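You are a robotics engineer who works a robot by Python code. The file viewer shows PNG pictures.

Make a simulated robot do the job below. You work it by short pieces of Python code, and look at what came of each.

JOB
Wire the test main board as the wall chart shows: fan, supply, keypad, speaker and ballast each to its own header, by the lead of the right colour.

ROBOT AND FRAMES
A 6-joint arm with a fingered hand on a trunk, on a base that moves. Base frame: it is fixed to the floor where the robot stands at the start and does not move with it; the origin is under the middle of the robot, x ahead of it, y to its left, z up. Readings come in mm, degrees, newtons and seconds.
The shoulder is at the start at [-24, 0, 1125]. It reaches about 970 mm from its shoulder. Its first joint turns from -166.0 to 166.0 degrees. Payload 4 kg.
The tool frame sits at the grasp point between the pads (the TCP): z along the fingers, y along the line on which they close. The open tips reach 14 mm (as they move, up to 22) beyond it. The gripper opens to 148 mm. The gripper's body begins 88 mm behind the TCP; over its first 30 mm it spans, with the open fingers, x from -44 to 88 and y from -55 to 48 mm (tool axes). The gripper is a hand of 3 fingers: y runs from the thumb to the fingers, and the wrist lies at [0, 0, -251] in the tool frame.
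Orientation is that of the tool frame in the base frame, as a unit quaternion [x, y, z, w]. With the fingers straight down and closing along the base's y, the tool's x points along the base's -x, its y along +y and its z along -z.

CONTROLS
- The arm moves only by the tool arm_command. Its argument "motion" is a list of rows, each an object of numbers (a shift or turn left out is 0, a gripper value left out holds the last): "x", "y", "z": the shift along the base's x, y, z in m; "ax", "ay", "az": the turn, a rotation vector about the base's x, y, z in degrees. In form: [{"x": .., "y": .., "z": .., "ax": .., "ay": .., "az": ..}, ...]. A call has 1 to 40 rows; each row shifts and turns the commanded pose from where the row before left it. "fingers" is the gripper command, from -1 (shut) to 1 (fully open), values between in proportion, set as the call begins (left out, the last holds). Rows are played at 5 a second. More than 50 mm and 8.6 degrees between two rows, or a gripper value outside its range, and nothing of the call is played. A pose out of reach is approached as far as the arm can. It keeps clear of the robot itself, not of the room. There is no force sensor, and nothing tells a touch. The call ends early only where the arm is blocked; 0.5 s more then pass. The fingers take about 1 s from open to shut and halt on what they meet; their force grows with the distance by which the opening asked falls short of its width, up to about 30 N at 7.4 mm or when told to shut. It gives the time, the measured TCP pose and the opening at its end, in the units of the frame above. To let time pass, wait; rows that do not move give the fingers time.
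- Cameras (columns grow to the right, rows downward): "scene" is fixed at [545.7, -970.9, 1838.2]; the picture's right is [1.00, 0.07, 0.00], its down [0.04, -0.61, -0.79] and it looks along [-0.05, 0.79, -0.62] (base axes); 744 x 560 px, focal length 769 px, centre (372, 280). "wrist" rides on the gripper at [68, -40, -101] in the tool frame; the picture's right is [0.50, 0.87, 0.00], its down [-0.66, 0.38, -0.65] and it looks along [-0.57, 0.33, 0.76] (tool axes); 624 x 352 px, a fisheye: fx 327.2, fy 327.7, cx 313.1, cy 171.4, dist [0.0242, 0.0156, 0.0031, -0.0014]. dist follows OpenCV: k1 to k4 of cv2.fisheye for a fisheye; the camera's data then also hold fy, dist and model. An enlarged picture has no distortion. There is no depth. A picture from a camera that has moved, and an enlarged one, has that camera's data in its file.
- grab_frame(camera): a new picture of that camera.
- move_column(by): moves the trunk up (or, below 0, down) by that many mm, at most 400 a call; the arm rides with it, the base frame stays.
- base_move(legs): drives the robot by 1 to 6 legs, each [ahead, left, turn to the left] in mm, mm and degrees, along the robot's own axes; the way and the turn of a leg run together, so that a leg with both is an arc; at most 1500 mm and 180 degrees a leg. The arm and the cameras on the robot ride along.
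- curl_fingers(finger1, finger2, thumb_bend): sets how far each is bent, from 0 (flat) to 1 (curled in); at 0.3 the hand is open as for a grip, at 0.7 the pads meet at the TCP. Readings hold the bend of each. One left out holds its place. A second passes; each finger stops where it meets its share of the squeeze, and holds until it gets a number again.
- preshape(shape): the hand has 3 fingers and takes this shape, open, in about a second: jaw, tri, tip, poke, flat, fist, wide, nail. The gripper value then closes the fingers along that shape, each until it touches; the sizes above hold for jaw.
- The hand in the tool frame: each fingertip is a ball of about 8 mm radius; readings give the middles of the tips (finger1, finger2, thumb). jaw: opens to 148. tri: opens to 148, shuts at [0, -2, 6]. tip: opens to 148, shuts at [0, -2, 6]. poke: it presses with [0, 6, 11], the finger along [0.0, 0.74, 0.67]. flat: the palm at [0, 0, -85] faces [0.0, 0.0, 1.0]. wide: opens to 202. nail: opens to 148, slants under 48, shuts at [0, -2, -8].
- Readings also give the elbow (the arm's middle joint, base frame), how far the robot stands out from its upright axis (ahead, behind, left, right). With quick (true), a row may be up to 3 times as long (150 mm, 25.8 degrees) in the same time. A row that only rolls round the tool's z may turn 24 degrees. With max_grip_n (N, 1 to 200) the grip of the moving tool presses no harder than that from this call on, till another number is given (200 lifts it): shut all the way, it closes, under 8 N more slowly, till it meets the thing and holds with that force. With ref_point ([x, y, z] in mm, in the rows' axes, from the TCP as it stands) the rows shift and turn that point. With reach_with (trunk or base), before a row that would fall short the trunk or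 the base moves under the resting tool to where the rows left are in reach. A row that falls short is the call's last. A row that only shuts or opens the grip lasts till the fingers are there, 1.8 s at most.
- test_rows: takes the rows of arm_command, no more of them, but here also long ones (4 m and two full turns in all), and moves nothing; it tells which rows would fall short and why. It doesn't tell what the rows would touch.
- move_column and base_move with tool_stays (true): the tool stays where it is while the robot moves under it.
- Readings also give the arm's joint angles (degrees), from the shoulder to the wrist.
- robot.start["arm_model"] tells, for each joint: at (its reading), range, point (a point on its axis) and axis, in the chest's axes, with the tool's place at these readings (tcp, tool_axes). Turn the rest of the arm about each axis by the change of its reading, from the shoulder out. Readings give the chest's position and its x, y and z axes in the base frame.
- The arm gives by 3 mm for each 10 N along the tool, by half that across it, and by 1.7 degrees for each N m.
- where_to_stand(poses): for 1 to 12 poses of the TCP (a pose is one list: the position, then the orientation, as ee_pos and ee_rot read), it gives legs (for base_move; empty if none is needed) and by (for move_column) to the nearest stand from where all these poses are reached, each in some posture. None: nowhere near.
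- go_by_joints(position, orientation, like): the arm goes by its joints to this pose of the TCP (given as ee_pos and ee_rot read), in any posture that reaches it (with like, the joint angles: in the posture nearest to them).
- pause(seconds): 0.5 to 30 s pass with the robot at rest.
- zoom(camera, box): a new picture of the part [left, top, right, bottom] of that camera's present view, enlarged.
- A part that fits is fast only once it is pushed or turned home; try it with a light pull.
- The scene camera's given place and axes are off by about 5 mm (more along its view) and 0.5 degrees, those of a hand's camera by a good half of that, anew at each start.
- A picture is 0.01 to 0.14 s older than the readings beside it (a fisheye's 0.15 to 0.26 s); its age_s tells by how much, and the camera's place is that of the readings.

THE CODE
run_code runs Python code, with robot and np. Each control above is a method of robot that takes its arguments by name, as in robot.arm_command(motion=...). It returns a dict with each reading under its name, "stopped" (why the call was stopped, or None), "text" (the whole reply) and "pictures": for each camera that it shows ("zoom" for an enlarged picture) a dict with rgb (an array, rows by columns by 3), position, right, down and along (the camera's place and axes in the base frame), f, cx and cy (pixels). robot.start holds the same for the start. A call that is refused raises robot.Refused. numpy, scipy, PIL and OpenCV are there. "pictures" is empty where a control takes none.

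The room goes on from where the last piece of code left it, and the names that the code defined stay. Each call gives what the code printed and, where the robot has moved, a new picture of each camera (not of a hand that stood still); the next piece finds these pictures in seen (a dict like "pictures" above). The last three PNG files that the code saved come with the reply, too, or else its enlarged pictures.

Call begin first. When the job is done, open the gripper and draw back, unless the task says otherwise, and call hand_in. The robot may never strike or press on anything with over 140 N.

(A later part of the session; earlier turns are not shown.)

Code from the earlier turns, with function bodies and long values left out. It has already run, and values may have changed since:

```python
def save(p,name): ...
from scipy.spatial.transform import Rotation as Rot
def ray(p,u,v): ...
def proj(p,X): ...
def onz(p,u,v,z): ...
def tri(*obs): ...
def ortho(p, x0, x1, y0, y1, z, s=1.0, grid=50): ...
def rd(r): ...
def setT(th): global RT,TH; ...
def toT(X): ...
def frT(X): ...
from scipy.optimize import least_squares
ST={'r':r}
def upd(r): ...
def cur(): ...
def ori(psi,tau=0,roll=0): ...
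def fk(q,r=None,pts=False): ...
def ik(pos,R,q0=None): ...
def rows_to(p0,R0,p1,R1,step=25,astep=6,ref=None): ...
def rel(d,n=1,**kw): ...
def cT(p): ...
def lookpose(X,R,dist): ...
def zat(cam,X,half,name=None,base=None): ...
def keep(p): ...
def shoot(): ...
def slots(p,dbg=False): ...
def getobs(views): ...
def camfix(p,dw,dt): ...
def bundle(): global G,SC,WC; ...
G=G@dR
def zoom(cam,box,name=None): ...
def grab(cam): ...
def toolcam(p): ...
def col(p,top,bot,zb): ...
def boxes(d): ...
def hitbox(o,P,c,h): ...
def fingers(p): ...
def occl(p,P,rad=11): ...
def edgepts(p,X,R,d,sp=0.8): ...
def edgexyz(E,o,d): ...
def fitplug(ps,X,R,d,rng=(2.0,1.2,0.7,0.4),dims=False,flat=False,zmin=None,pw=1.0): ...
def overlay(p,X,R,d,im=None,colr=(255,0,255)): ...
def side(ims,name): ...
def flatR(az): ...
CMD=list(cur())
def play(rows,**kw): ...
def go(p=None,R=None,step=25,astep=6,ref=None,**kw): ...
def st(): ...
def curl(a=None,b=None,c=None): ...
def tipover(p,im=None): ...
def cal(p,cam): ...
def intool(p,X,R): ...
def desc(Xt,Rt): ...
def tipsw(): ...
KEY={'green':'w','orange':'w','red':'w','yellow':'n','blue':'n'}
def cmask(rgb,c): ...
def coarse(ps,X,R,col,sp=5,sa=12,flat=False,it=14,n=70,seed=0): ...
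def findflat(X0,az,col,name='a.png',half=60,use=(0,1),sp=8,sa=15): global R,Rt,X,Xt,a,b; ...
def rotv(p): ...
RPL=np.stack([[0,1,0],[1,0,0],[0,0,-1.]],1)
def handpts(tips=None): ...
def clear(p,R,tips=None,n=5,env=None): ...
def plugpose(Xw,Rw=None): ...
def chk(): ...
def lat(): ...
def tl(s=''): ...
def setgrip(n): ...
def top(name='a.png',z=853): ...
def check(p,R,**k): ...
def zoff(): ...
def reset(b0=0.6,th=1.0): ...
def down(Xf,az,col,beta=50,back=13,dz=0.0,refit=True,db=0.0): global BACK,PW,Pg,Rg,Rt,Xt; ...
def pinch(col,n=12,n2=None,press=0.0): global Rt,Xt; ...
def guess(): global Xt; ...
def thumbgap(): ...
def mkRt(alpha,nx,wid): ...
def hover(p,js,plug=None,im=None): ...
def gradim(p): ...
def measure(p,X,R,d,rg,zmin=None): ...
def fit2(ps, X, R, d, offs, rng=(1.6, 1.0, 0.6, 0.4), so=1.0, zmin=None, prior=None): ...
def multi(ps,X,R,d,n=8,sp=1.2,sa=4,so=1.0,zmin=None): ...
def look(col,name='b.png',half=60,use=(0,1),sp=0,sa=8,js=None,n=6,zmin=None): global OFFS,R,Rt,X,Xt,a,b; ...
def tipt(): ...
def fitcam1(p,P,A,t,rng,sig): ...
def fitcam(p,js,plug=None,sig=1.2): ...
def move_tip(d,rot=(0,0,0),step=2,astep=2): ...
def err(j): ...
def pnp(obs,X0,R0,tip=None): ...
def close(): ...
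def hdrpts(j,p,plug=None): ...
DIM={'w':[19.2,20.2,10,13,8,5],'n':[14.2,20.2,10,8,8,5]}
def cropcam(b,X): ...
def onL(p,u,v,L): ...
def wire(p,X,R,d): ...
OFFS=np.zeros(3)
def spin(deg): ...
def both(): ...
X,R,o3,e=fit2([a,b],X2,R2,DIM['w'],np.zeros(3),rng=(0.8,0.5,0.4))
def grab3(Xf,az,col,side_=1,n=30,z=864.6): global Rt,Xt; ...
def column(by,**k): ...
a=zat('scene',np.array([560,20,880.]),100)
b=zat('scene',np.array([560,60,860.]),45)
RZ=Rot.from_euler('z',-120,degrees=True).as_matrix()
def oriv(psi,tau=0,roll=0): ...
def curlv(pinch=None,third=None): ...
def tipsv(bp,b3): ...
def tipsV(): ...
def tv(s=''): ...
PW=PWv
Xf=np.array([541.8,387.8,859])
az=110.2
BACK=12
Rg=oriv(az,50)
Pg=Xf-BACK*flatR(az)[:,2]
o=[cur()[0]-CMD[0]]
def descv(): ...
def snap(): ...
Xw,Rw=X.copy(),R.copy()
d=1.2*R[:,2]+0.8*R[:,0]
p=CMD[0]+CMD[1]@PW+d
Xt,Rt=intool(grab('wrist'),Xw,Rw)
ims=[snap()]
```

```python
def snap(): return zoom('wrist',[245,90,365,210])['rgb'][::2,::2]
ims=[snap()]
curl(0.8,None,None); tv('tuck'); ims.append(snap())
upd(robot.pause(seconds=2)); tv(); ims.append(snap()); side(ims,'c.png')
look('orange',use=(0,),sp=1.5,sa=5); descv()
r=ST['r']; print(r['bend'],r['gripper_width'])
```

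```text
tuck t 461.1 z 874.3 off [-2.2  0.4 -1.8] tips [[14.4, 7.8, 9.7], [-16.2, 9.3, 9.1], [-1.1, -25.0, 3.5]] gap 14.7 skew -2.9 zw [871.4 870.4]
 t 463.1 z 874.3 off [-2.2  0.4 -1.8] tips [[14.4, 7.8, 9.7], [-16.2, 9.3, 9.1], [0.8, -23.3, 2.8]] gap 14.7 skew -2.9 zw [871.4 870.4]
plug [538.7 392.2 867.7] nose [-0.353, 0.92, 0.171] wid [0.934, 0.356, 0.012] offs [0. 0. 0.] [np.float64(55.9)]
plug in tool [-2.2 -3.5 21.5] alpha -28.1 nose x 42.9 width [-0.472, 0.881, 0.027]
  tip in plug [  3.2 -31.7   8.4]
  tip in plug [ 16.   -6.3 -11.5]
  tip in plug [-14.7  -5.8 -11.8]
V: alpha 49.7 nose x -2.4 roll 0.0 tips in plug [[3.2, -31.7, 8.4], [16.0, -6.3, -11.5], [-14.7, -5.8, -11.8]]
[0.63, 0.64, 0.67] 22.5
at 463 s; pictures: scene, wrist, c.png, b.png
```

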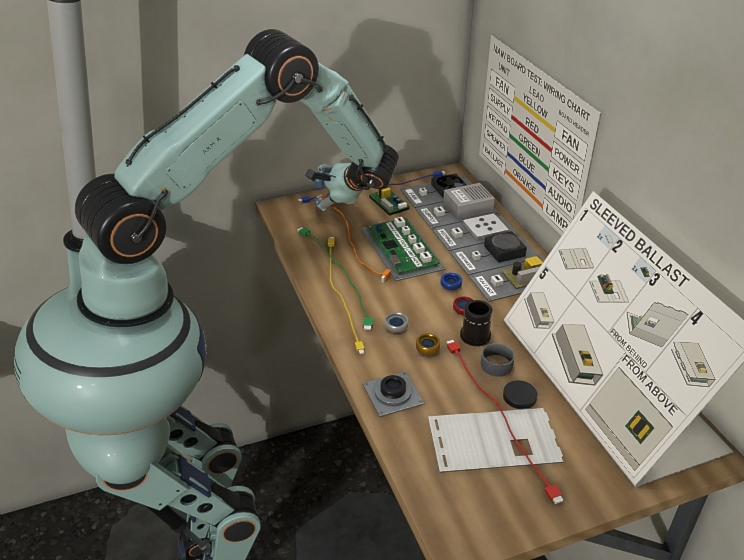

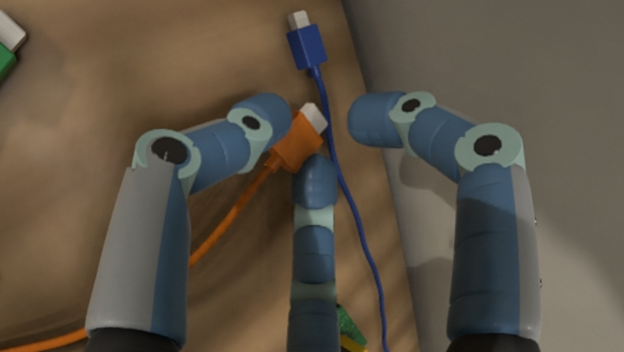

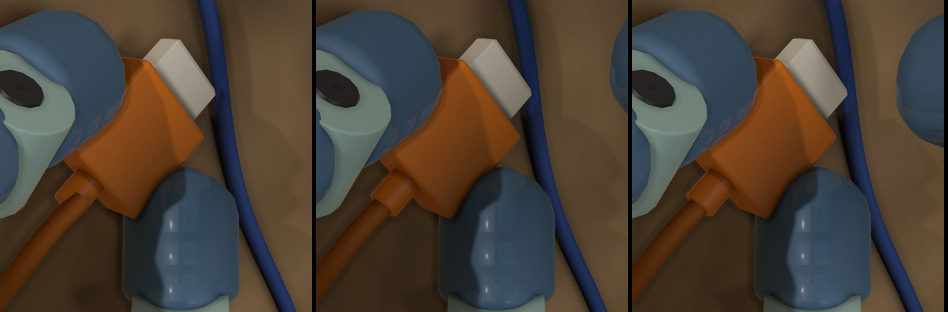

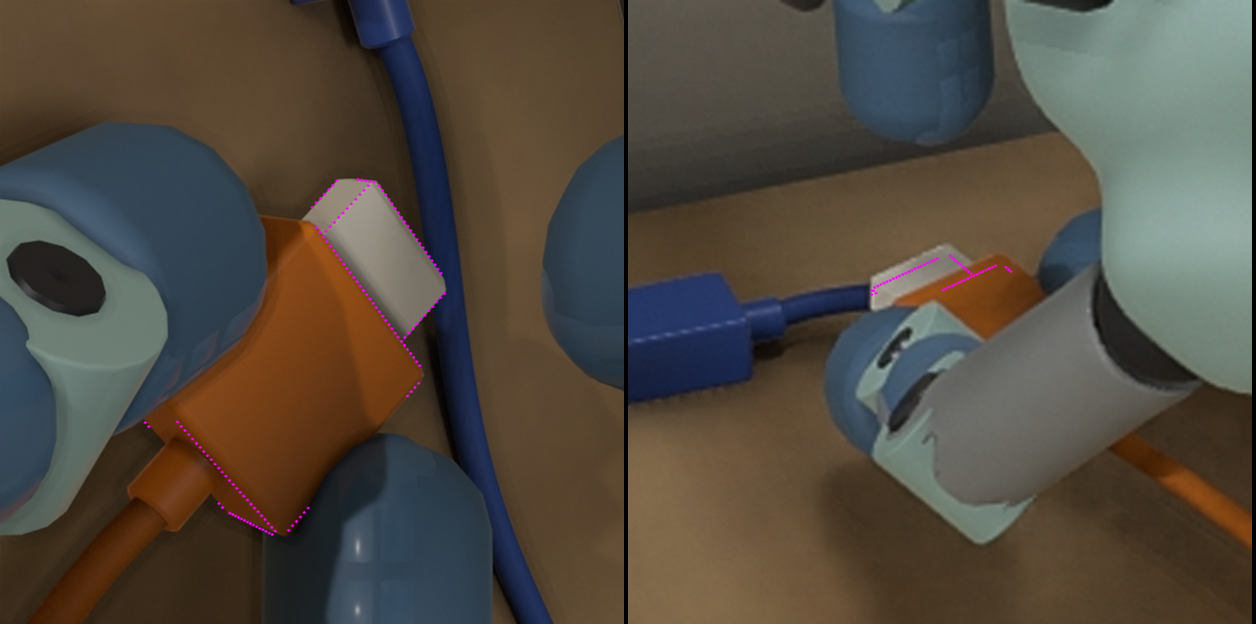

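```python
ims=[]
for k in range(3):
    r=curl(0.8,None,None); tv('tuck'); print(r['bend'], r['stopped']); ims.append(snap())
    if r['bend'][0]>0.77: break
print(r['text'])
side(ims,'c.png')
```

```text
tuck t 464.0 z 874.3 off [-2.2  0.4 -1.8] tips [[14.4, 7.8, 9.7], [-16.2, 9.3, 9.1], [0.6, -8.3, -1.3]] gap 14.7 skew -2.9 zw [871.4 870.4]
[0.72, 0.64, 0.67] None
tuck t 464.9 z 874.3 off [-2.2  0.4 -1.8] tips [[14.4, 7.8, 9.7], [-16.2, 9.3, 9.1], [-0.9, 7.2, -7.1]] gap 14.7 skew -2.9 zw [871.4 870.4]
[0.8, 0.64, 0.67] None
t: 464.9
ee_pos: [333.7, 574.3, 883.5]
ee_rot: [0.129, 0.897, 0.264, -0.331]
gripper_width: 9.1
shape: fingers
bend: [0.8, 0.64, 0.67]
fingertips: [[-5.8, -4.4, -7.1], [-14.0, 8.6, 9.7], [0.0, -18.7, 9.1]]
joint angles: [-15.7, 46.2, 0.0, 94.0, 62.1, 57.2, -80.6]
elbow: [304.8, 285.6, 1316.1]
trunk travel left (down, up): [-274.0, 43.0]
robot x, y, heading: [76.7, 95.5, 24.7]
stands out: [558.0, 279.0, 351.0, 260.0]
chest position: [27.5, 70.0, 1129.0]
chest axes: [[0.9008, 0.4133, -0.1334], [-0.417, 0.9089, 0.0], [0.1212, 0.0556, 0.9911]]
at 465 s; pictures: scene, wrist, c.png
```

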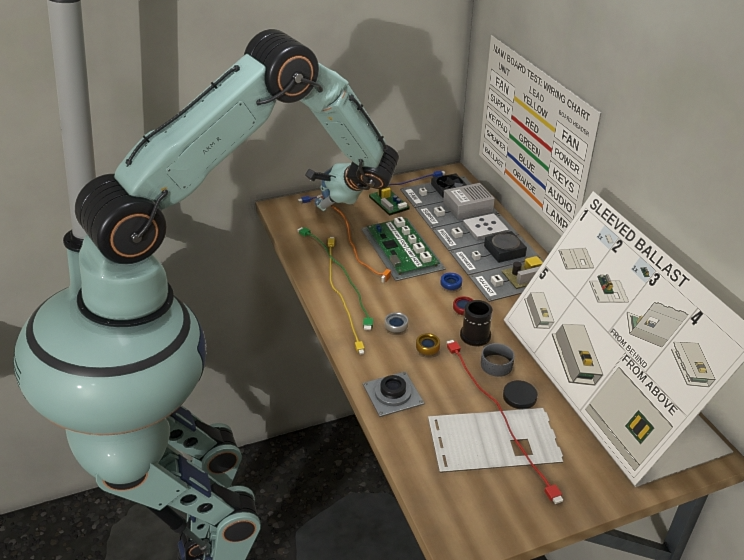

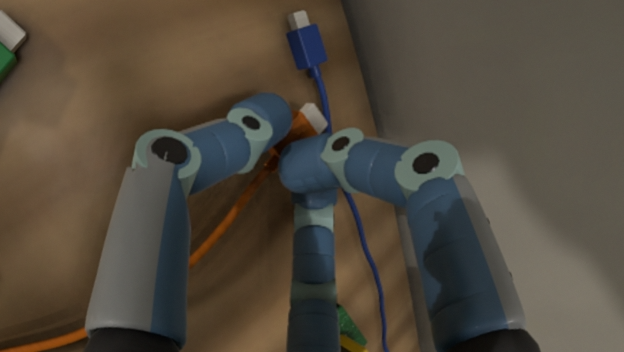

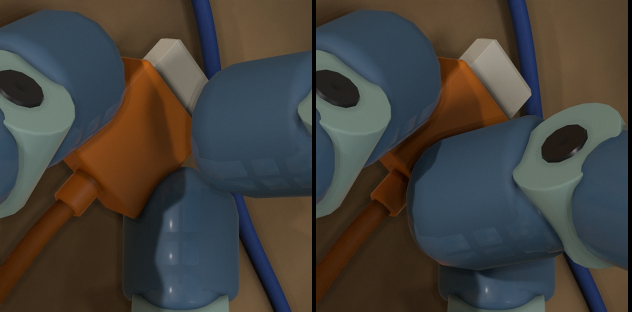

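```python
p=CMD[0]+CMD[1]@PW
go(p+[0,-15,40],None,ref=PW,step=12)
go([575,240,950],oriv(180,0),ref=PW,step=15,astep=6); tv(); st()
column(-255,tool_stays=True); tv(); st(); print(ST['r']['chest position'])
look('orange',use=(0,),sp=1.5,sa=5); descv()
for RP in (RPL,RPL@np.diag([-1,-1,1.])):
    pp,Rh=plugpose(G[3]+[0,0,12],RP); print(Rh[:,2]); check(pp,Rh)
```

```text
t 469.6 z 950.0 off [-1.2  1.4 -1.9] tips [[13.9, 7.2, 10.0], [-16.2, 9.3, 9.1], [0.3, 8.0, -9.3]] gap 14.2 skew -4.0 zw [944.2 944.8]
t 469.6 p [564.5 241.4 954.1] -cmd [-1.2  1.4 -1.9] [0.4 0.4 0.1] q [-22.2, 26.8, 0.0, 99.4, -3.2, 46.9, -96.3] tips [[-7.1, -3.8, -9.3], [-13.2, 8.4, 10.0], [0.0, -18.7, 9.1]] [0.8, 0.64, 0.67]
column None [-19.0, 298.0] [563.9 241.1 956.2]
 t 473.8 z 950.0 off [-1.8  1.1  0.2] tips [[13.9, 7.2, 10.0], [-16.2, 9.3, 9.1], [0.3, 8.0, -9.3]] gap 14.2 skew -4.0 zw [946.2 947. ]
t 473.8 p [563.9 241.1 956.2] -cmd [-1.8  1.1  0.2] [0.2 0.1 0.2] q [-27.2, 6.4, 0.0, 77.3, -6.2, 83.7, -93.2] tips [[-7.1, -3.8, -9.3], [-13.2, 8.4, 10.0], [0.0, -18.7, 9.1]] [0.8, 0.64, 0.67]
[37.1, 74.2, 873.3]
plug [566.3 239.1 935.6] nose [-0.813, -0.042, -0.581] wid [-0.025, 0.999, -0.038] offs [0. 0. 0.] [np.float64(39.3)]
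plug in tool [-0.8 -3.3 20.1] alpha -32.4 nose x 46.4 width [-0.48, 0.876, 0.041]
  tip in plug [  1.4 -20.6 -21.9]
  tip in plug [ 15.8  -5.7 -10.6]
  tip in plug [-14.4  -4.6 -11.5]
V: alpha 54.4 nose x -2.4 roll -1.1 tips in plug [[1.4, -20.6, -21.9], [15.8, -5.7, -10.6], [-14.4, -4.6, -11.5]]
[ 0.8  0.  -0.6]
ik [ -11.4   -8.7    0.   124.4 -115.8    8.9    1.4] True [('f1.2', 'usb', 3.3), ('f1.1', 'usb', 7.5), ('f2.0', 'hdrs', 13.1), ('f1.2', 'pcb', 13.2), ('f3.0', 'hdrs', 14.1)]
[-0.8 -0.  -0.6]
ik [  -6.2   55.7    0.    12.1    3.2  145.5 -291.4] False [('wr', 'wallB', -29.3), ('f2.0', 'hdrs', 13.1), ('f3.0', 'hdrs', 14.1), ('cam', 'supply', 20.1), ('f1.2', 'plates', 20.7)]
at 474 s; pictures: scene, wrist, b.png
```

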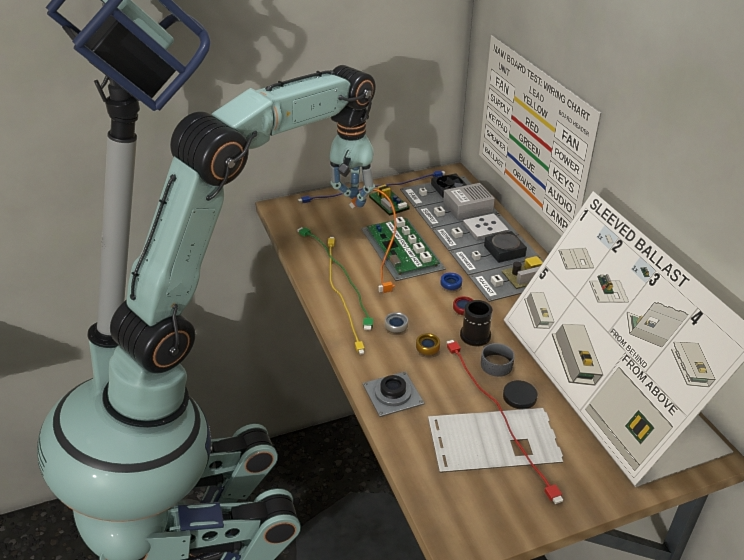

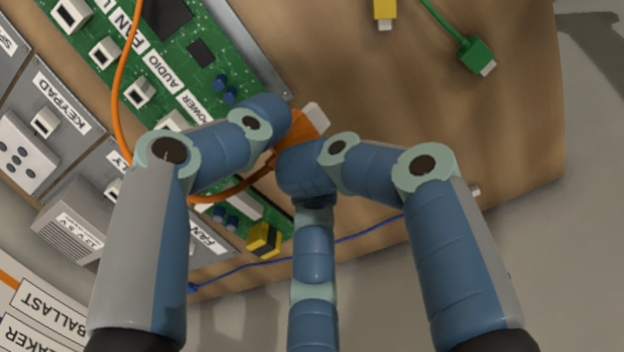

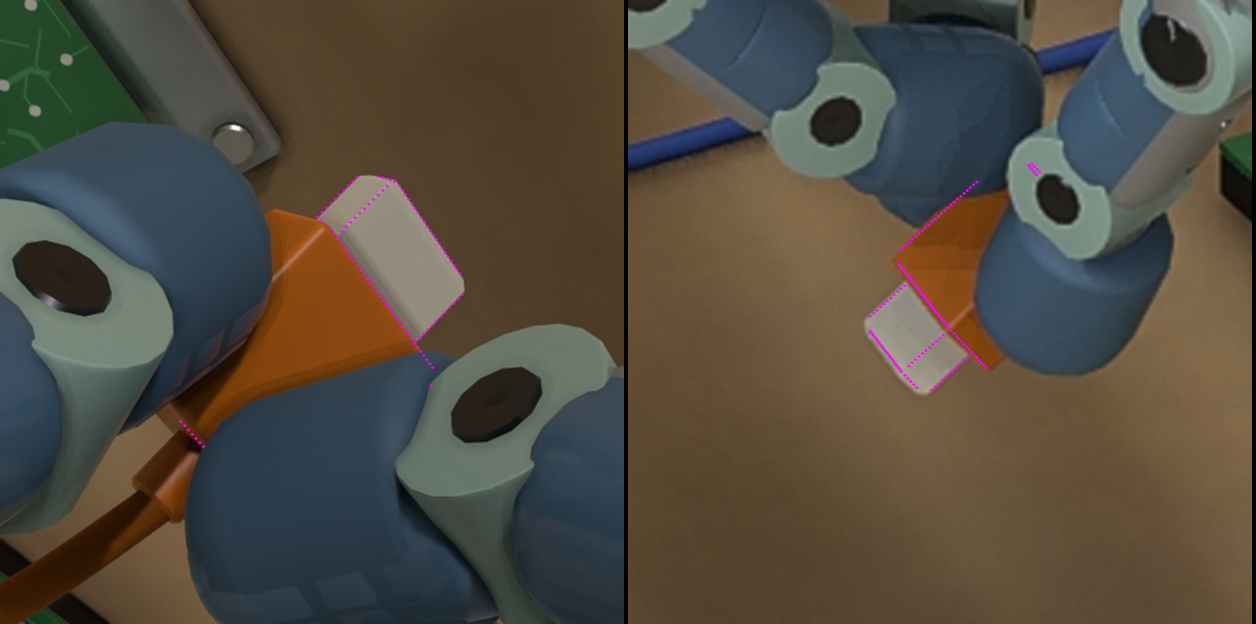

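```python
def Rx_(deg): return Rot.from_rotvec(np.radians([0,deg,0])).as_matrix()
# plug frame with nose leaning toward robot by g degrees
def leanR(g): return Rx_(g)@RPL
print(leanR(29)[:,2])
Rw=leanR(29); tipw=G[3]+[9+4.5,0,14]
pp,Rh=plugpose(tipw-8*Rw[:,2],Rw); check(pp,Rh)
go(pp+[0,0,30],Rh,step=15,astep=4); go(pp,Rh,step=10); tv(); st()
look('orange',js=[3],use=(0,1)); descv()
```

```text
[-0.5  0.  -0.9]
ik [  -8.9    2.4    0.    92.1   -4.4   46.2 -109.1] True [('f2.0', 'hdrs', 24.6), ('f3.0', 'hdrs', 25.3), ('f2.0', 'pcb', 39.1), ('f3.0', 'pcb', 39.4), ('f1.0', 'hdrs', 40.6)]
 t 478.0 z 914.2 off [-0.3  0.7 -2. ] tips [[13.9, 7.2, 10.0], [-16.2, 9.3, 9.1], [0.3, 8.0, -9.3]] gap 14.2 skew -4.0 zw [908.4 908.7]
t 478.0 p [678.9 121.2 913.7] -cmd [-0.3  0.7 -2. ] [-0.1  0.1  0.1] q [-8.9, 2.6, 0.0, 92.1, -4.2, 46.3, -109.5] tips [[-7.1, -3.8, -9.3], [-13.2, 8.4, 10.0], [0.0, -18.7, 9.1]] [0.8, 0.64, 0.67]
camfix [-0.9 -0.5  0.1] 162.8
plug [689.  120.  895.7] nose [-0.507, 0.001, -0.862] wid [-0.022, 1.0, 0.014] offs [-0.  -0.1 -0.1] [np.float64(40.8), np.float64(33.8)]
plug in tool [-0.8 -3.  20.4] alpha -33.9 nose x 47.2 width [-0.471, 0.882, 0.02]
  tip in plug [  1.7 -21.2 -21.7]
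  tip in plug [ 15.7  -5.7 -10.6]
  tip in plug [-14.5  -5.3 -11.7]
tip-slot [12.3  1.1 11.5] scene [12.3  1.1 11.4] shoulder [16.3  1.1 18.4] rot err [ 0.4 30.4  1.4]
V: alpha 55.6 nose x -2.2 roll 0.1 tips in plug [[1.7, -21.2, -21.7], [15.7, -5.7, -10.6], [-14.5, -5.3, -11.7]]
at 478 s; pictures: scene, wrist, b.png
```

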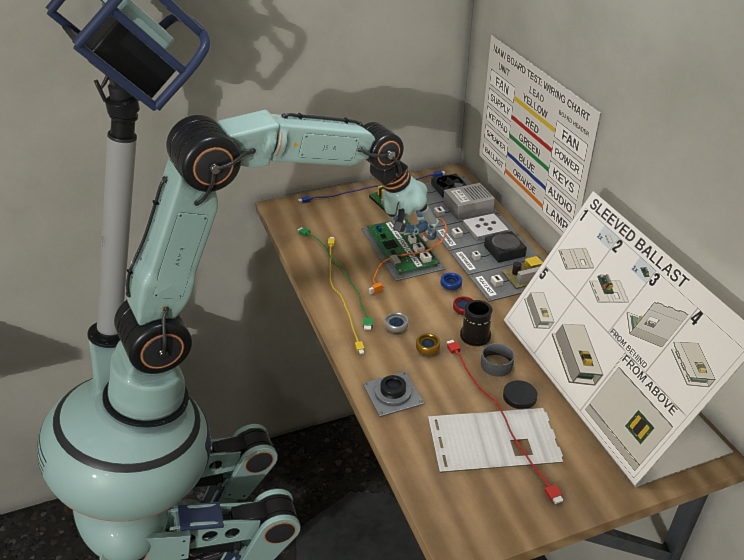

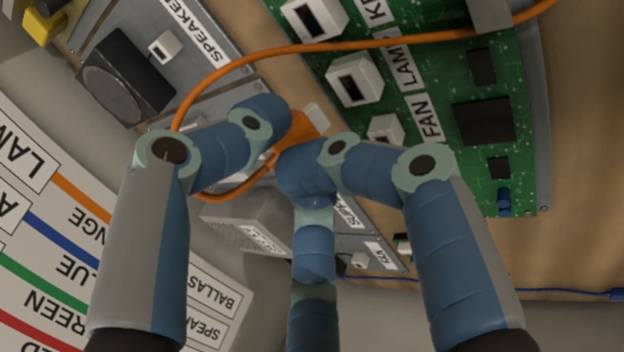

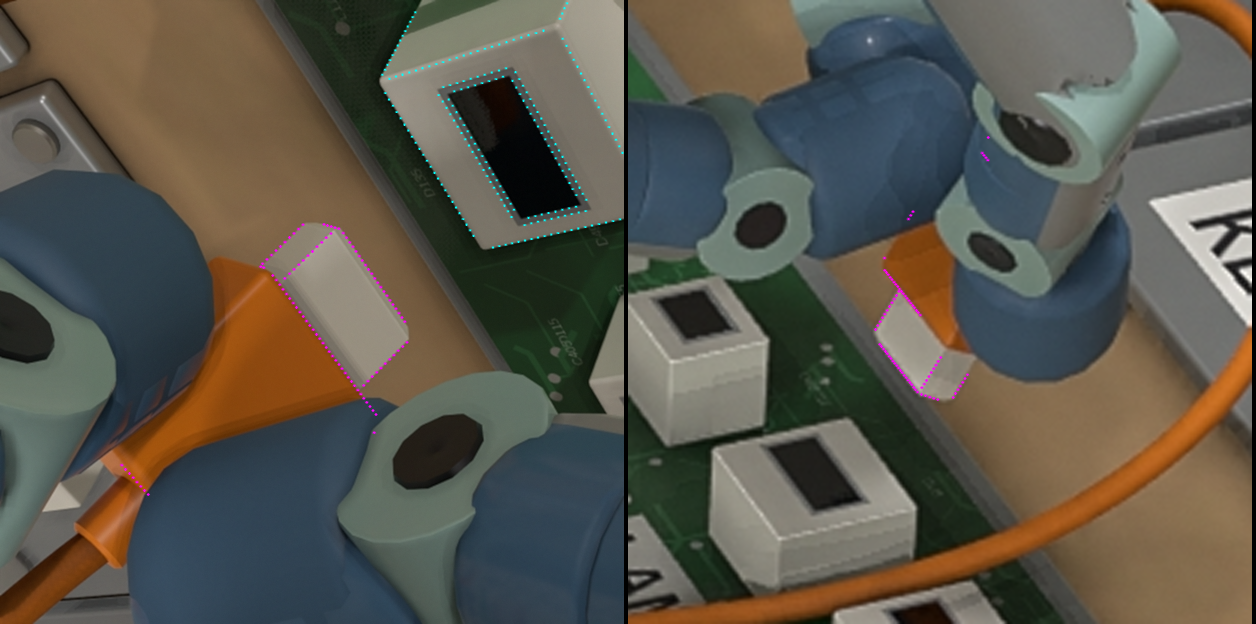

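```python
ims=[]
rel([0.5,-1,-15.5],5); tv('low'); ims.append(snap())
for k in range(3):
    rel([-3.2,0,0.7 if k<2 else 0.3],3); tv('draw'); ims.append(snap())
side(ims,'c.png')
P0=np.array(ST['r']['fingertips'][1:]).mean(0)
def spinplug(deg):
    global Xt,Rt
    P0=np.array(ST['r']['fingertips'][1:]).mean(0); Q=Rot.from_rotvec(np.radians(deg)*(RZ.T@np.array([1.,0,0]))).as_matrix(); Xt=P0+Q@(Xt-P0); Rt=Q@Rt
spinplug(-22); descv()
look('orange',js=[3],use=(0,1),sp=1.5,sa=8); descv()
```

```text
low t 479.2 z 898.7 off [ 0.1  2.4 -3. ] tips [[13.9, 7.2, 10.0], [-16.2, 9.3, 9.1], [0.3, 8.0, -9.3]] gap 14.2 skew -4.0 zw [891.8 892.2]
draw t 480.1 z 899.4 off [ 0.1  0.3 -3.4] tips [[14.7, 8.6, 10.2], [-16.2, 9.3, 9.1], [0.3, 8.0, -9.3]] gap 14.9 skew -1.4 zw [892.6 892.5]
draw t 480.8 z 900.1 off [-1.4 -0.4 -2.4] tips [[14.7, 8.6, 10.2], [-16.2, 9.3, 9.1], [0.3, 8.0, -9.3]] gap 14.9 skew -1.4 zw [894.3 894.2]
draw t 481.5 z 900.4 off [-0.1  1.1 -1.8] tips [[14.7, 8.6, 10.2], [-16.2, 9.3, 9.1], [0.3, 8.0, -9.3]] gap 14.9 skew -1.4 zw [895.2 895.1]
V: alpha 33.6 nose x -2.2 roll 0.1 tips in plug [[1.4, -16.3, -27.0], [16.4, -5.0, -11.6], [-14.5, -5.1, -11.8]]
camfix [ 0.9  0.7 -0.9] 170.1
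plug [682.3 119.8 880.4] nose [-0.149, -0.093, -0.984] wid [0.039, 0.994, -0.1] offs [-0.2 -0.  -0.1] [np.float64(26.9), np.float64(20.5)]
plug in tool [-1.  -3.2 21.4] alpha -10.7 nose x 33.0 width [-0.473, 0.869, 0.148]
  tip in plug [ -2.2 -12.3 -28.7]
  tip in plug [ 14.9  -2.  -15. ]
  tip in plug [-15.8  -0.1 -12.1]
tip-slot [ 8.5  0.2 -4.8] scene [ 8.3  0.2 -4.9] shoulder [9.7 1.  3.1] rot err [-5.6  8.5 -2.6]
V: alpha 33.7 nose x -7.9 roll -3.5 tips in plug [[-2.2, -12.3, -28.7], [14.9, -2.0, -15.0], [-15.8, -0.1, -12.1]]
at 482 s; pictures: scene, wrist, c.png, b.png
```

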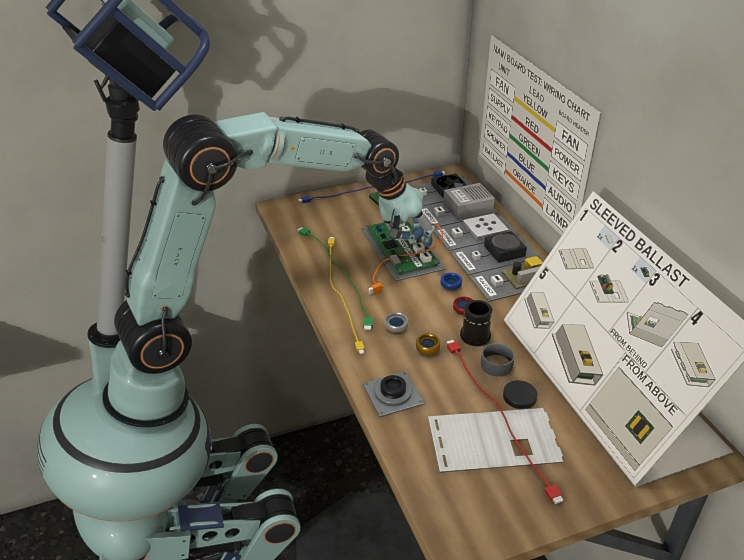

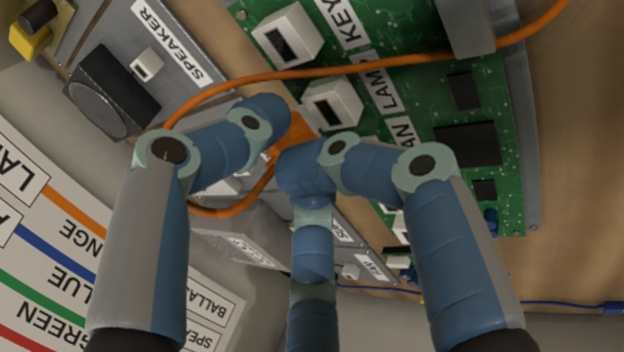

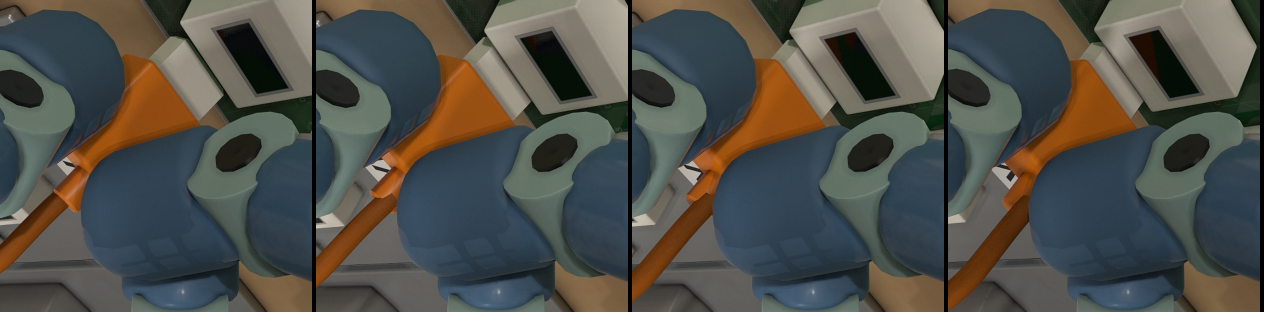

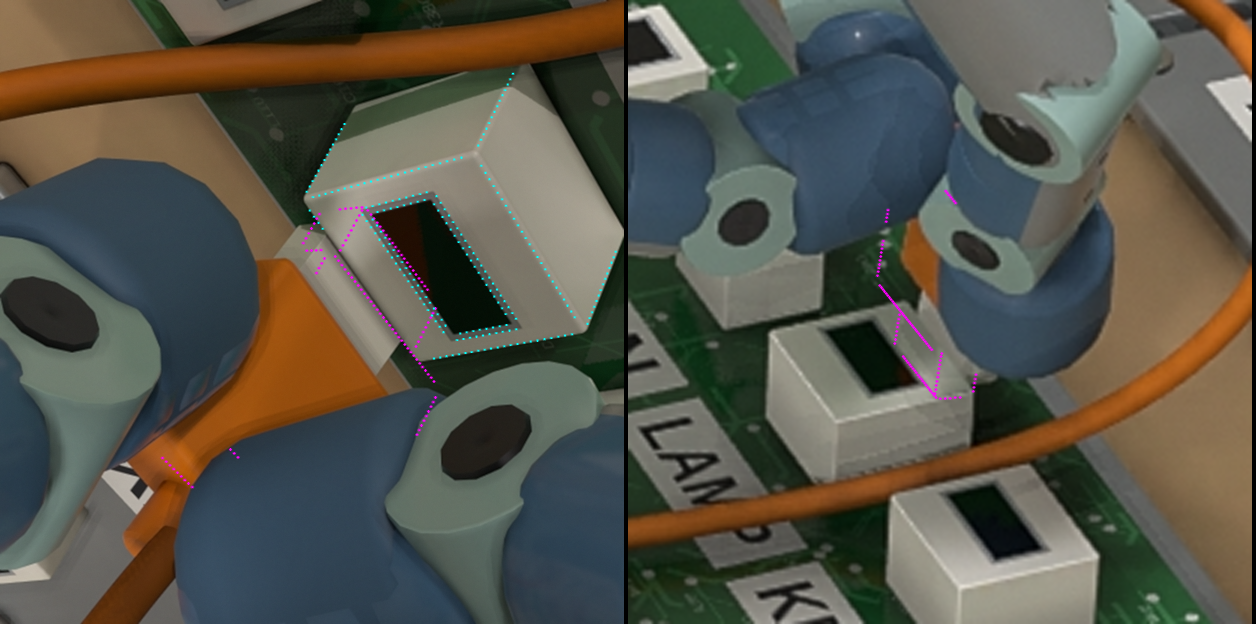

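```python
rel([0.5,0,14],4); tv('up')
def setplug(alpha,back,h=-5.2,nx=None):
    """prior for the plug in the pinch from the fingertip readings"""
    global Xt,Rt
    T=np.array(ST['r']['fingertips']); w=T[1]-T[2]; w/=np.linalg.norm(w); wv=RZ@w
    n=np.array([0,-np.sin(np.radians(alpha)),np.cos(np.radians(alpha))]); n-=wv*(n@wv); n/=np.linalg.norm(n); n=RZ.T@n
    Rt=np.stack([w,np.cross(n,w),n],1); Xt=T[1:].mean(0)+Rt@[-0.6,-h,back]
setplug(22,11.3); descv()
look('orange',js=[3],use=(0,1),sp=1.0,sa=8); descv()
```

```text
up t 482.6 z 914.4 off [-2.3  0.7 -2.1] tips [[14.7, 8.6, 10.2], [-16.2, 9.3, 9.1], [0.3, 8.0, -9.3]] gap 14.9 skew -1.4 zw [908.9 908.8]
V: alpha 22.0 nose x -2.4 roll 0.5 tips in plug [[1.0, -13.2, -28.6], [16.0, -5.2, -11.3], [-14.8, -5.2, -11.3]]
camfix [-0.5  0.1 -2.2] 165.1
plug [682.9 119.7 893.2] nose [-0.351, 0.028, -0.936] wid [-0.029, 0.999, 0.041] offs [0.4 0.2 0.8] [np.float64(35.0), np.float64(19.9)]
plug in tool [-3.3 -4.  22.6] alpha -26.3 nose x 38.8 width [-0.476, 0.88, -0.009]
  tip in plug [  2.2 -20.6 -24.6]
  tip in plug [ 16.5  -5.8 -11.6]
  tip in plug [-14.4  -6.9 -12.5]
tip-slot [7.4 1.1 8.3] scene [7.9 1.2 9.1] shoulder [10.3  0.8 15.8] rot err [ 2.  20.5  2.1]
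V: alpha 45.7 nose x -0.8 roll 1.5 tips in plug [[2.2, -20.6, -24.6], [16.5, -5.8, -11.6], [-14.4, -6.9, -12.5]]
at 483 s; pictures: scene, wrist, b.png
```

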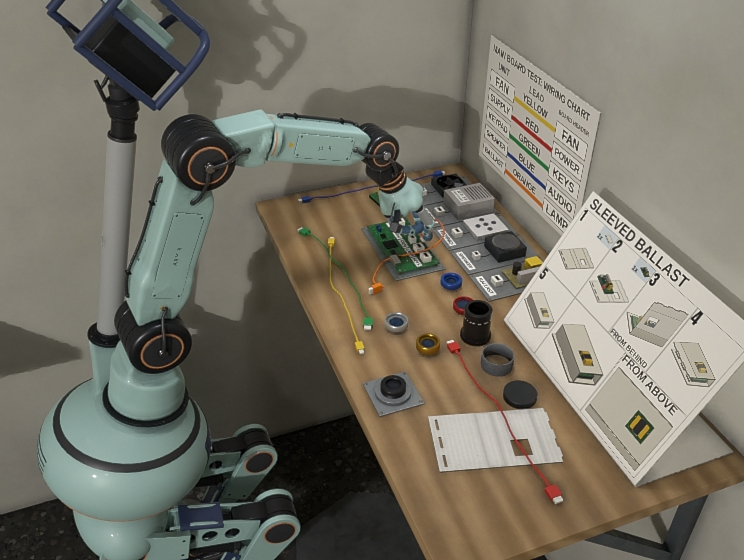

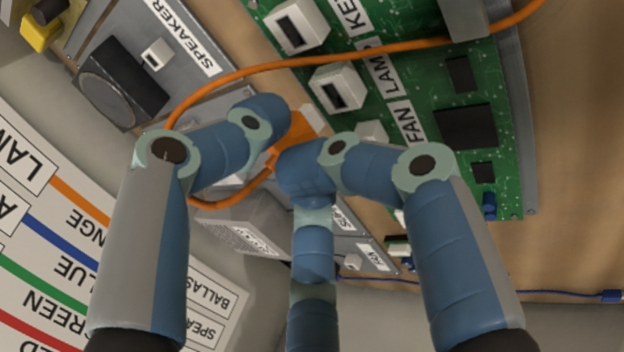

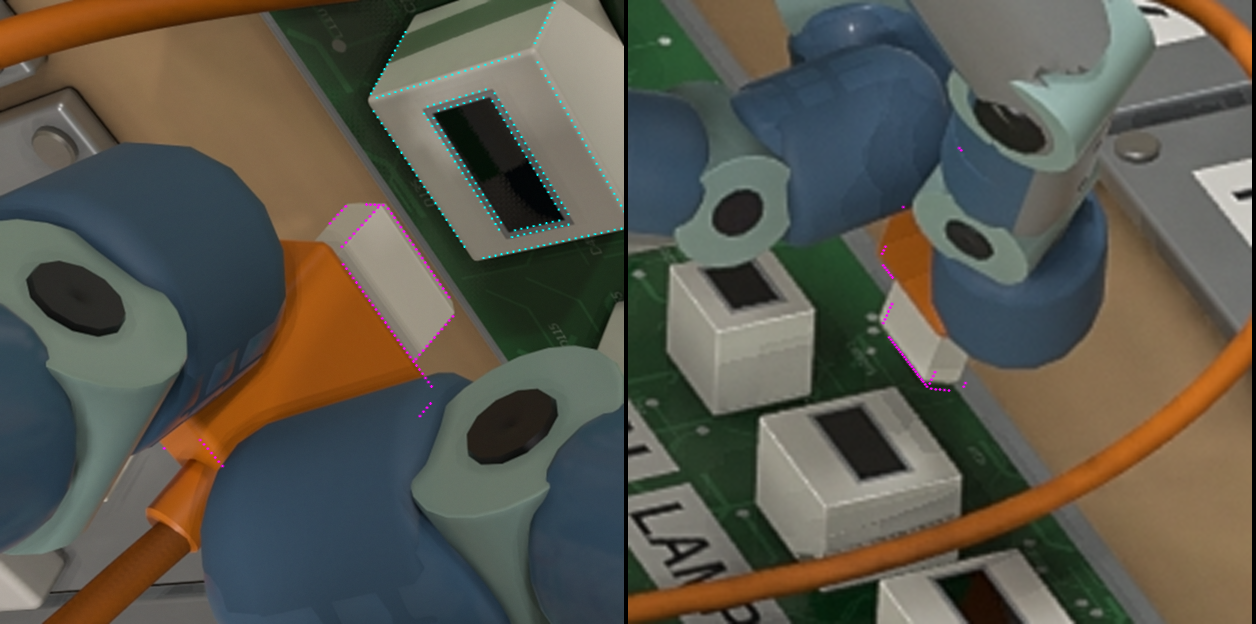

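```python
e,re=err(3); print(e,re)
Rn=Rot.from_rotvec(np.radians(-re*[1,0.9,1])).as_matrix()@CMD[1]; tip=CMD[0]+CMD[1]@tipt()+(-e+[0,0,4]); check(tip-Rn@tipt(),Rn)
move_tip(-e+[0,0,4],-re*[1,0.9,1],step=4,astep=3); tv(); st()
look('orange',js=[3],use=(0,1),sp=1.0,sa=6); descv()
```

```text
[7.7 1.1 8.7] [ 2.  20.5  2.1]
ik [-12.8  -7.4   0.  115.  -36.7  18.7 -76.3] True [('f2.0', 'hdrs', 18.3), ('f3.0', 'hdrs', 19.1), ('f1.2', 'usb', 19.4), ('f1.1', 'usb', 22.5), ('f1.2', 'pcb', 30.8)]
 t 484.5 z 908.3 off [-1.4  0.1 -2.8] tips [[14.7, 8.6, 10.2], [-16.2, 9.3, 9.1], [0.3, 8.0, -9.3]] gap 14.9 skew -1.4 zw [902.2 903. ]
t 484.5 p [654.  119.8 903.4] -cmd [-1.4  0.1 -2.8] [0.1 0.2 0.1] q [-12.8, -7.4, 0.0, 115.2, -36.5, 18.7, -76.4] tips [[-7.1, -3.8, -9.3], [-14.8, 8.4, 10.2], [0.0, -18.7, 9.1]] [0.8, 0.64, 0.67]
camfix [ 0.8  1.2 -1.3] 150.4
plug [673.1 120.6 888.5] nose [-0.138, -0.197, -0.971] wid [0.254, 0.94, -0.227] offs [ 0.1 -0.   0. ] [np.float64(34.7), np.float64(1.4)]
plug in tool [-2.9 -2.7 22.6] alpha -17.6 nose x 50.3 width [-0.469, 0.818, 0.333]
  tip in plug [ -9.6 -20.6 -22.9]
  tip in plug [ 10.5  -9.8 -14.6]
  tip in plug [-19.   -2.3  -9.1]
tip-slot [-0.6  0.2  3.3] scene [-0.6  0.2  3.4] shoulder [ 0.5  1.8 11.1] rot err [-12.4   6.4 -15.6]
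V: alpha 51.4 nose x -12.6 roll -15.0 tips in plug [[-9.6, -20.6, -22.9], [10.5, -9.8, -14.6], [-19.0, -2.3, -9.1]]
at 484 s; pictures: scene, wrist, b.png
```

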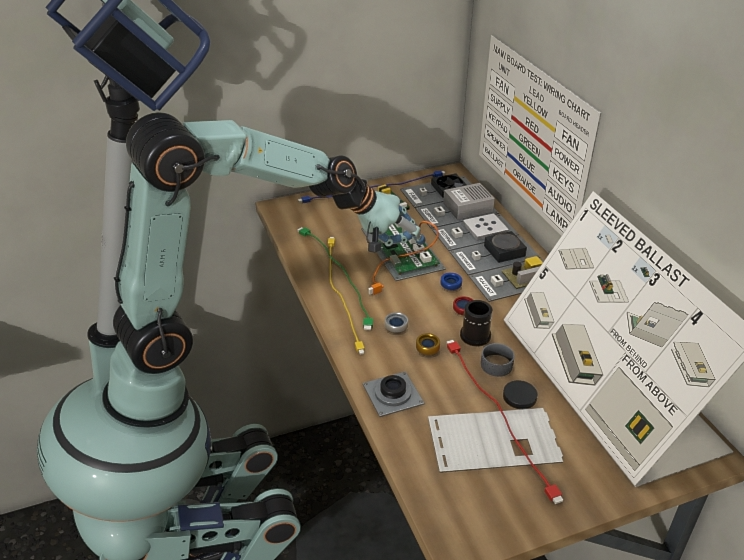

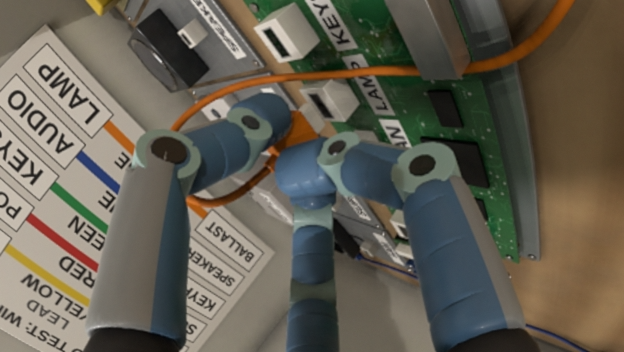

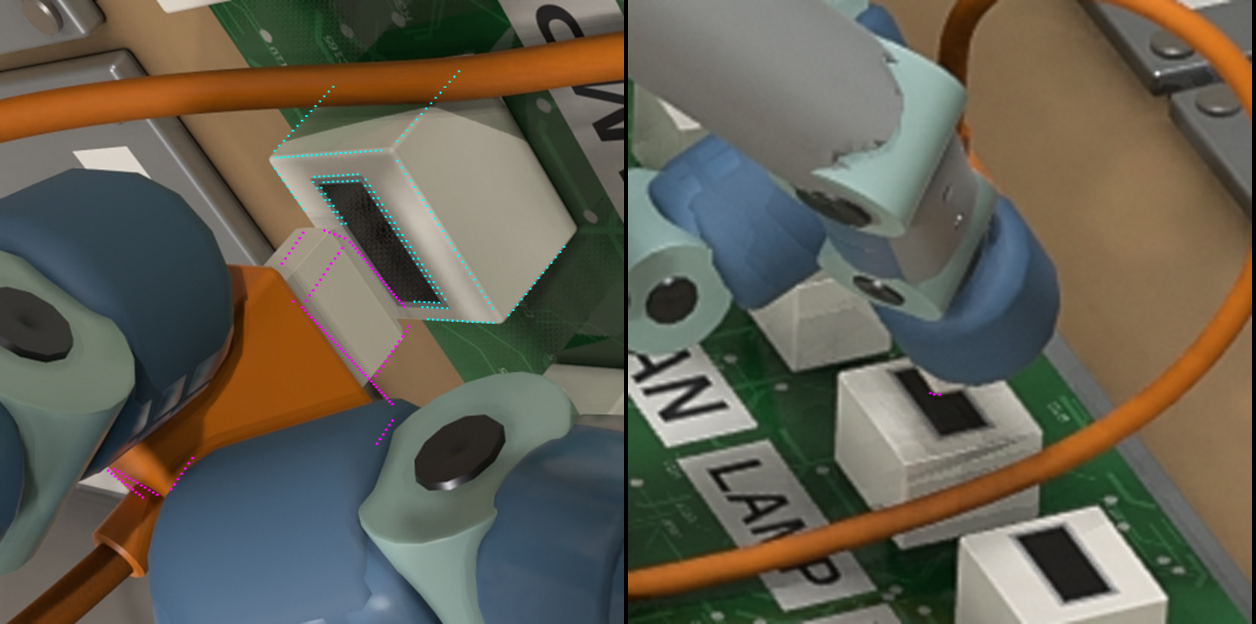

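```python
def fitc(ps,X,R,d,piv,sig,starts,rng=(1.4,0.9,0.6,0.4),zmin=None):
    """piv: pivot in plug frame; sig: 6 sigmas (plug axes: shift xyz, turn xyz)"""
    sig=np.array(sig,float); C=X+R@piv
    def un(v):
        R2=R@Rot.from_rotvec(np.radians(v[3:6])).as_matrix(); return C+R@v[:3]-R2@piv,R2
    best=None
    for v0 in starts:
        v=np.r_[np.array(v0,float),0,0,0]
        for rg in rng:
            X2,R2=un(v); M=[]
            for i,p in enumerate(ps):
                m=measure(p,X2+v[6:]*(i>0),R2,d,rg,zmin)
                if m is not None and len(m[0][1]): M.append((i,m[0]))
            def f(v):
                X2,R2=un(v); res=[]
                for i,(p,E,tg,n,sc,w) in M:
                    Xi=X2+v[6:]*(i>0); P,_=edgexyz(E,(p['position']-Xi)@R2,d); r=((proj(p,P@R2.T+Xi)-tg)*n).sum(1)/sc*w/0.2
                    res.append(np.sign(r)*np.sqrt(2*(np.sqrt(1+r*r)-1))*0.5)
                res+=[v[:6]/sig,v[6:]/0.6]; return np.concatenate(res)
            v=least_squares(f,v,max_nfev=12).x
        X2,R2=un(v); sc=[(measure(p,X2+v[6:]*(i>0),R2,d,0.5,zmin) or (0,0))[1] for i,p in enumerate(ps)]
        s=sum(sc)-0.5*((v[:6]/sig)**2).sum()
        if best is None or s>best[0]: best=(s,X2,R2,v,np.round(sc,1))
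    return best
def lookc(col,js=None,name='b.png',use=(0,),da=(-12,-6,0,6,12),sig=(0.8,1.0,1.2,12,1.5,1.5),zmin=None,half=60,piv=None,starts=None):
    global Xt,Rt,X,R,a,b,OFFS
    w=grab('wrist'); tp,tR=w['tool']; X=tp+tR@Xt; R=tR@Rt; d=DIM[KEY[col]]
    a=zat('wrist',X+(2 if js else -4)*R[:,2],half,base=w); b=zat('scene',X,62)
    if js:
        a,t,m=fitcam(a,js,(X,R,d)); print('camfix',t,m); X=X+t; b['tool']=a['tool']
    if piv is None: piv=(np.array(ST['r']['fingertips'])[1:].mean(0)-Xt)@Rt
    s,X,R,v,sc=fitc([(a,b)[i] for i in use],X,R,d,piv,sig,starts or [[0,0,0,x,0,0] for x in da],zmin=zmin); OFFS=v[6:]; Xt,Rt=intool(a,X,R)
    print('plug',X,'v',v,'score',sc); descv()
    ia=overlay(a,X,R,d)
    if js:
        ia=hover(a,js,(X,R,d),ia); tip=X+8*R[:,2]; print('tip-slot',tip-G[js[0]],'shoulder',X-G[js[0]],'rot err',err(js[0])[1])
    bb=cropcam(b,X); side([ia,overlay(bb,X+OFFS,R,d)],name)
setplug(46,12,h=-6.0)
lookc('orange',js=[3])
```

```text
camfix [ 0.9  1.3 -1.3] 148.1
plug [672.3 118.8 889.3] v [-0.7  0.5 -0.6  7.  -0.3  0.5  0.   0.   0. ] score [31.6]
V: alpha 53.0 nose x -2.6 roll -1.3 tips in plug [[1.4, -22.1, -22.0], [16.7, -6.5, -11.4], [-14.2, -6.3, -11.2]]
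tip-slot [-1.6 -0.2  4. ] shoulder [-0.3 -0.1 11.9] rot err [-1.6  9.4 -2.6]
at 484 s; pictures: b.png
```

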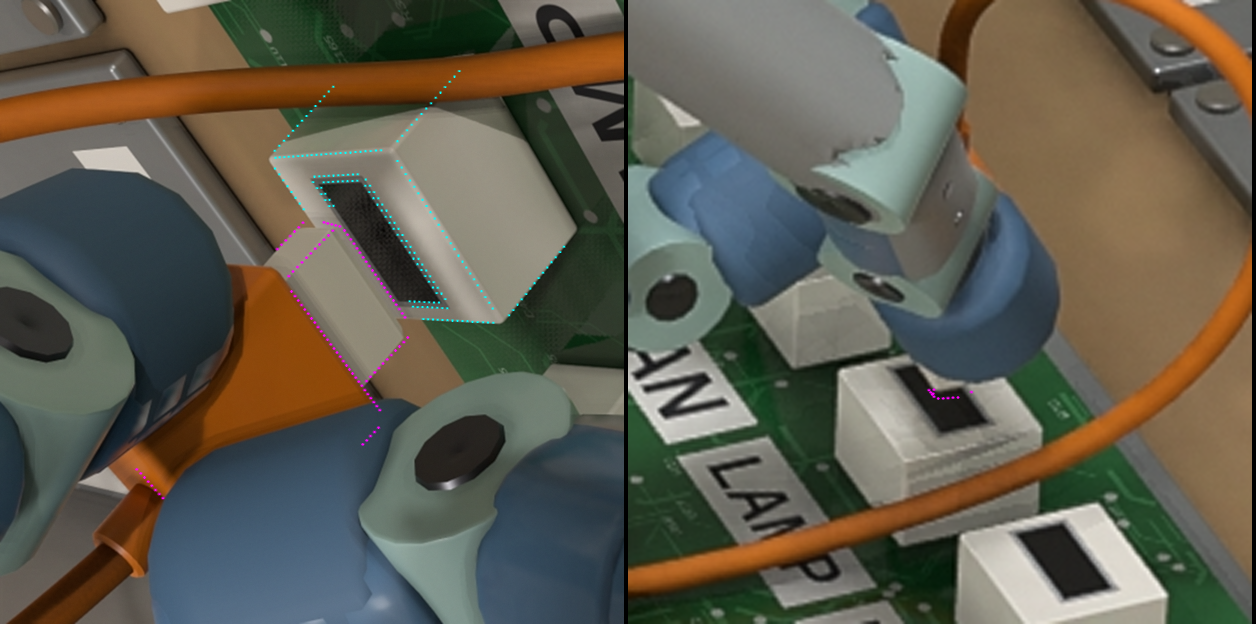

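```python
setplug(47,11.6,h=-6.2)
lookc('orange',js=[3],da=(0,),sig=(0.8,0.6,0.8,2.5,1.5,1.5),half=45,use=(0,1))
```

```text
camfix [ 0.9  1.2 -1.2] 134.7
plug [672.3 118.8 889.4] v [-0.6 -0.1 -0.2  4.6 -0.3  0.6  0.1  0.2  0.4] score [30.7  2.6]
V: alpha 51.6 nose x -2.6 roll -1.3 tips in plug [[1.4, -21.6, -22.4], [16.6, -6.3, -11.4], [-14.3, -6.0, -11.3]]
tip-slot [-1.5 -0.2  4.1] shoulder [-0.3 -0.  12. ] rot err [-1.6  8.  -2.7]
at 484 s; pictures: b.png
```

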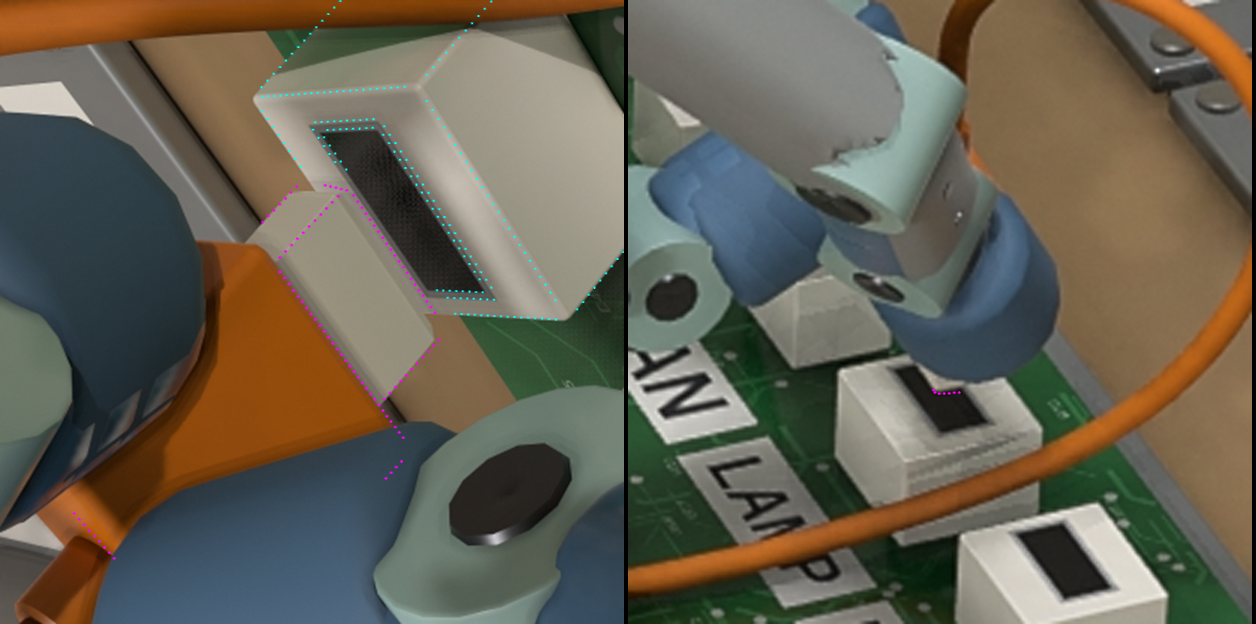

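```python
spinplug(-2.2)
def snap(): return zoom('wrist',[270,75,370,175])['rgb'][::2,::2]
move_tip([0.7,0.2,-1.5],[1.2,-2.5,2.0],step=1.5); tv('hov'); ims=[snap()]
for k in range(5):
    rel([0,0,-1.8],2); tv('push'); ims.append(snap())
side(ims,'c.png')
lookc('orange',js=[3],da=(-4,0,4),sig=(0.8,0.8,2,5,1.5,1.5),half=45,zmin=878)
```

```text
hov t 485.5 z 906.6 off [-1.3  2.  -3.1] tips [[14.7, 8.6, 10.2], [-16.2, 9.3, 9.1], [0.3, 8.0, -9.3]] gap 14.9 skew -1.4 zw [900.7 900.7]
push t 486.0 z 904.8 off [-1.3  1.2 -2.9] tips [[14.7, 8.6, 10.2], [-16.2, 9.3, 9.1], [0.3, 8.0, -9.3]] gap 14.9 skew -1.4 zw [899.1 899.1]
push t 486.6 z 903.0 off [ 0.   0.8 -2.3] tips [[14.7, 8.6, 10.2], [-16.2, 9.3, 9.1], [0.3, 8.0, -9.3]] gap 14.9 skew -1.4 zw [897.9 897.9]
push t 487.4 z 901.2 off [ 0.5  1.7 -2.7] tips [[14.7, 8.6, 10.2], [-16.2, 9.3, 9.1], [0.3, 8.0, -9.3]] gap 14.9 skew -1.4 zw [895.7 895.7]
push t 488.1 z 899.4 off [-1.1  2.2 -1.1] tips [[14.7, 8.6, 10.2], [-16.2, 9.3, 9.1], [0.3, 8.0, -9.3]] gap 14.9 skew -1.4 zw [895.5 895.5]
push t 488.7 z 897.6 off [-1.6  1.1 -0.1] tips [[14.7, 8.6, 10.2], [-16.2, 9.3, 9.1], [0.3, 8.0, -9.3]] gap 14.9 skew -1.4 zw [894.7 894.8]
camfix [ 0.4  1.6 -1.1] 83.6
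plug [673.3 119.5 882.7] v [-0.1  0.  -0.6 -0.1  0.1  0.   0.   0.   0. ] score [16.6]
V: alpha 49.3 nose x -2.5 roll -1.3 tips in plug [[1.4, -21.1, -22.5], [16.7, -6.3, -10.8], [-14.2, -6.0, -10.7]]
tip-slot [ 0.3  0.6 -2.6] shoulder [0.7 0.6 5.4] rot err [-0.3  2.9 -0.7]
at 489 s; pictures: scene, wrist, c.png, b.png
```

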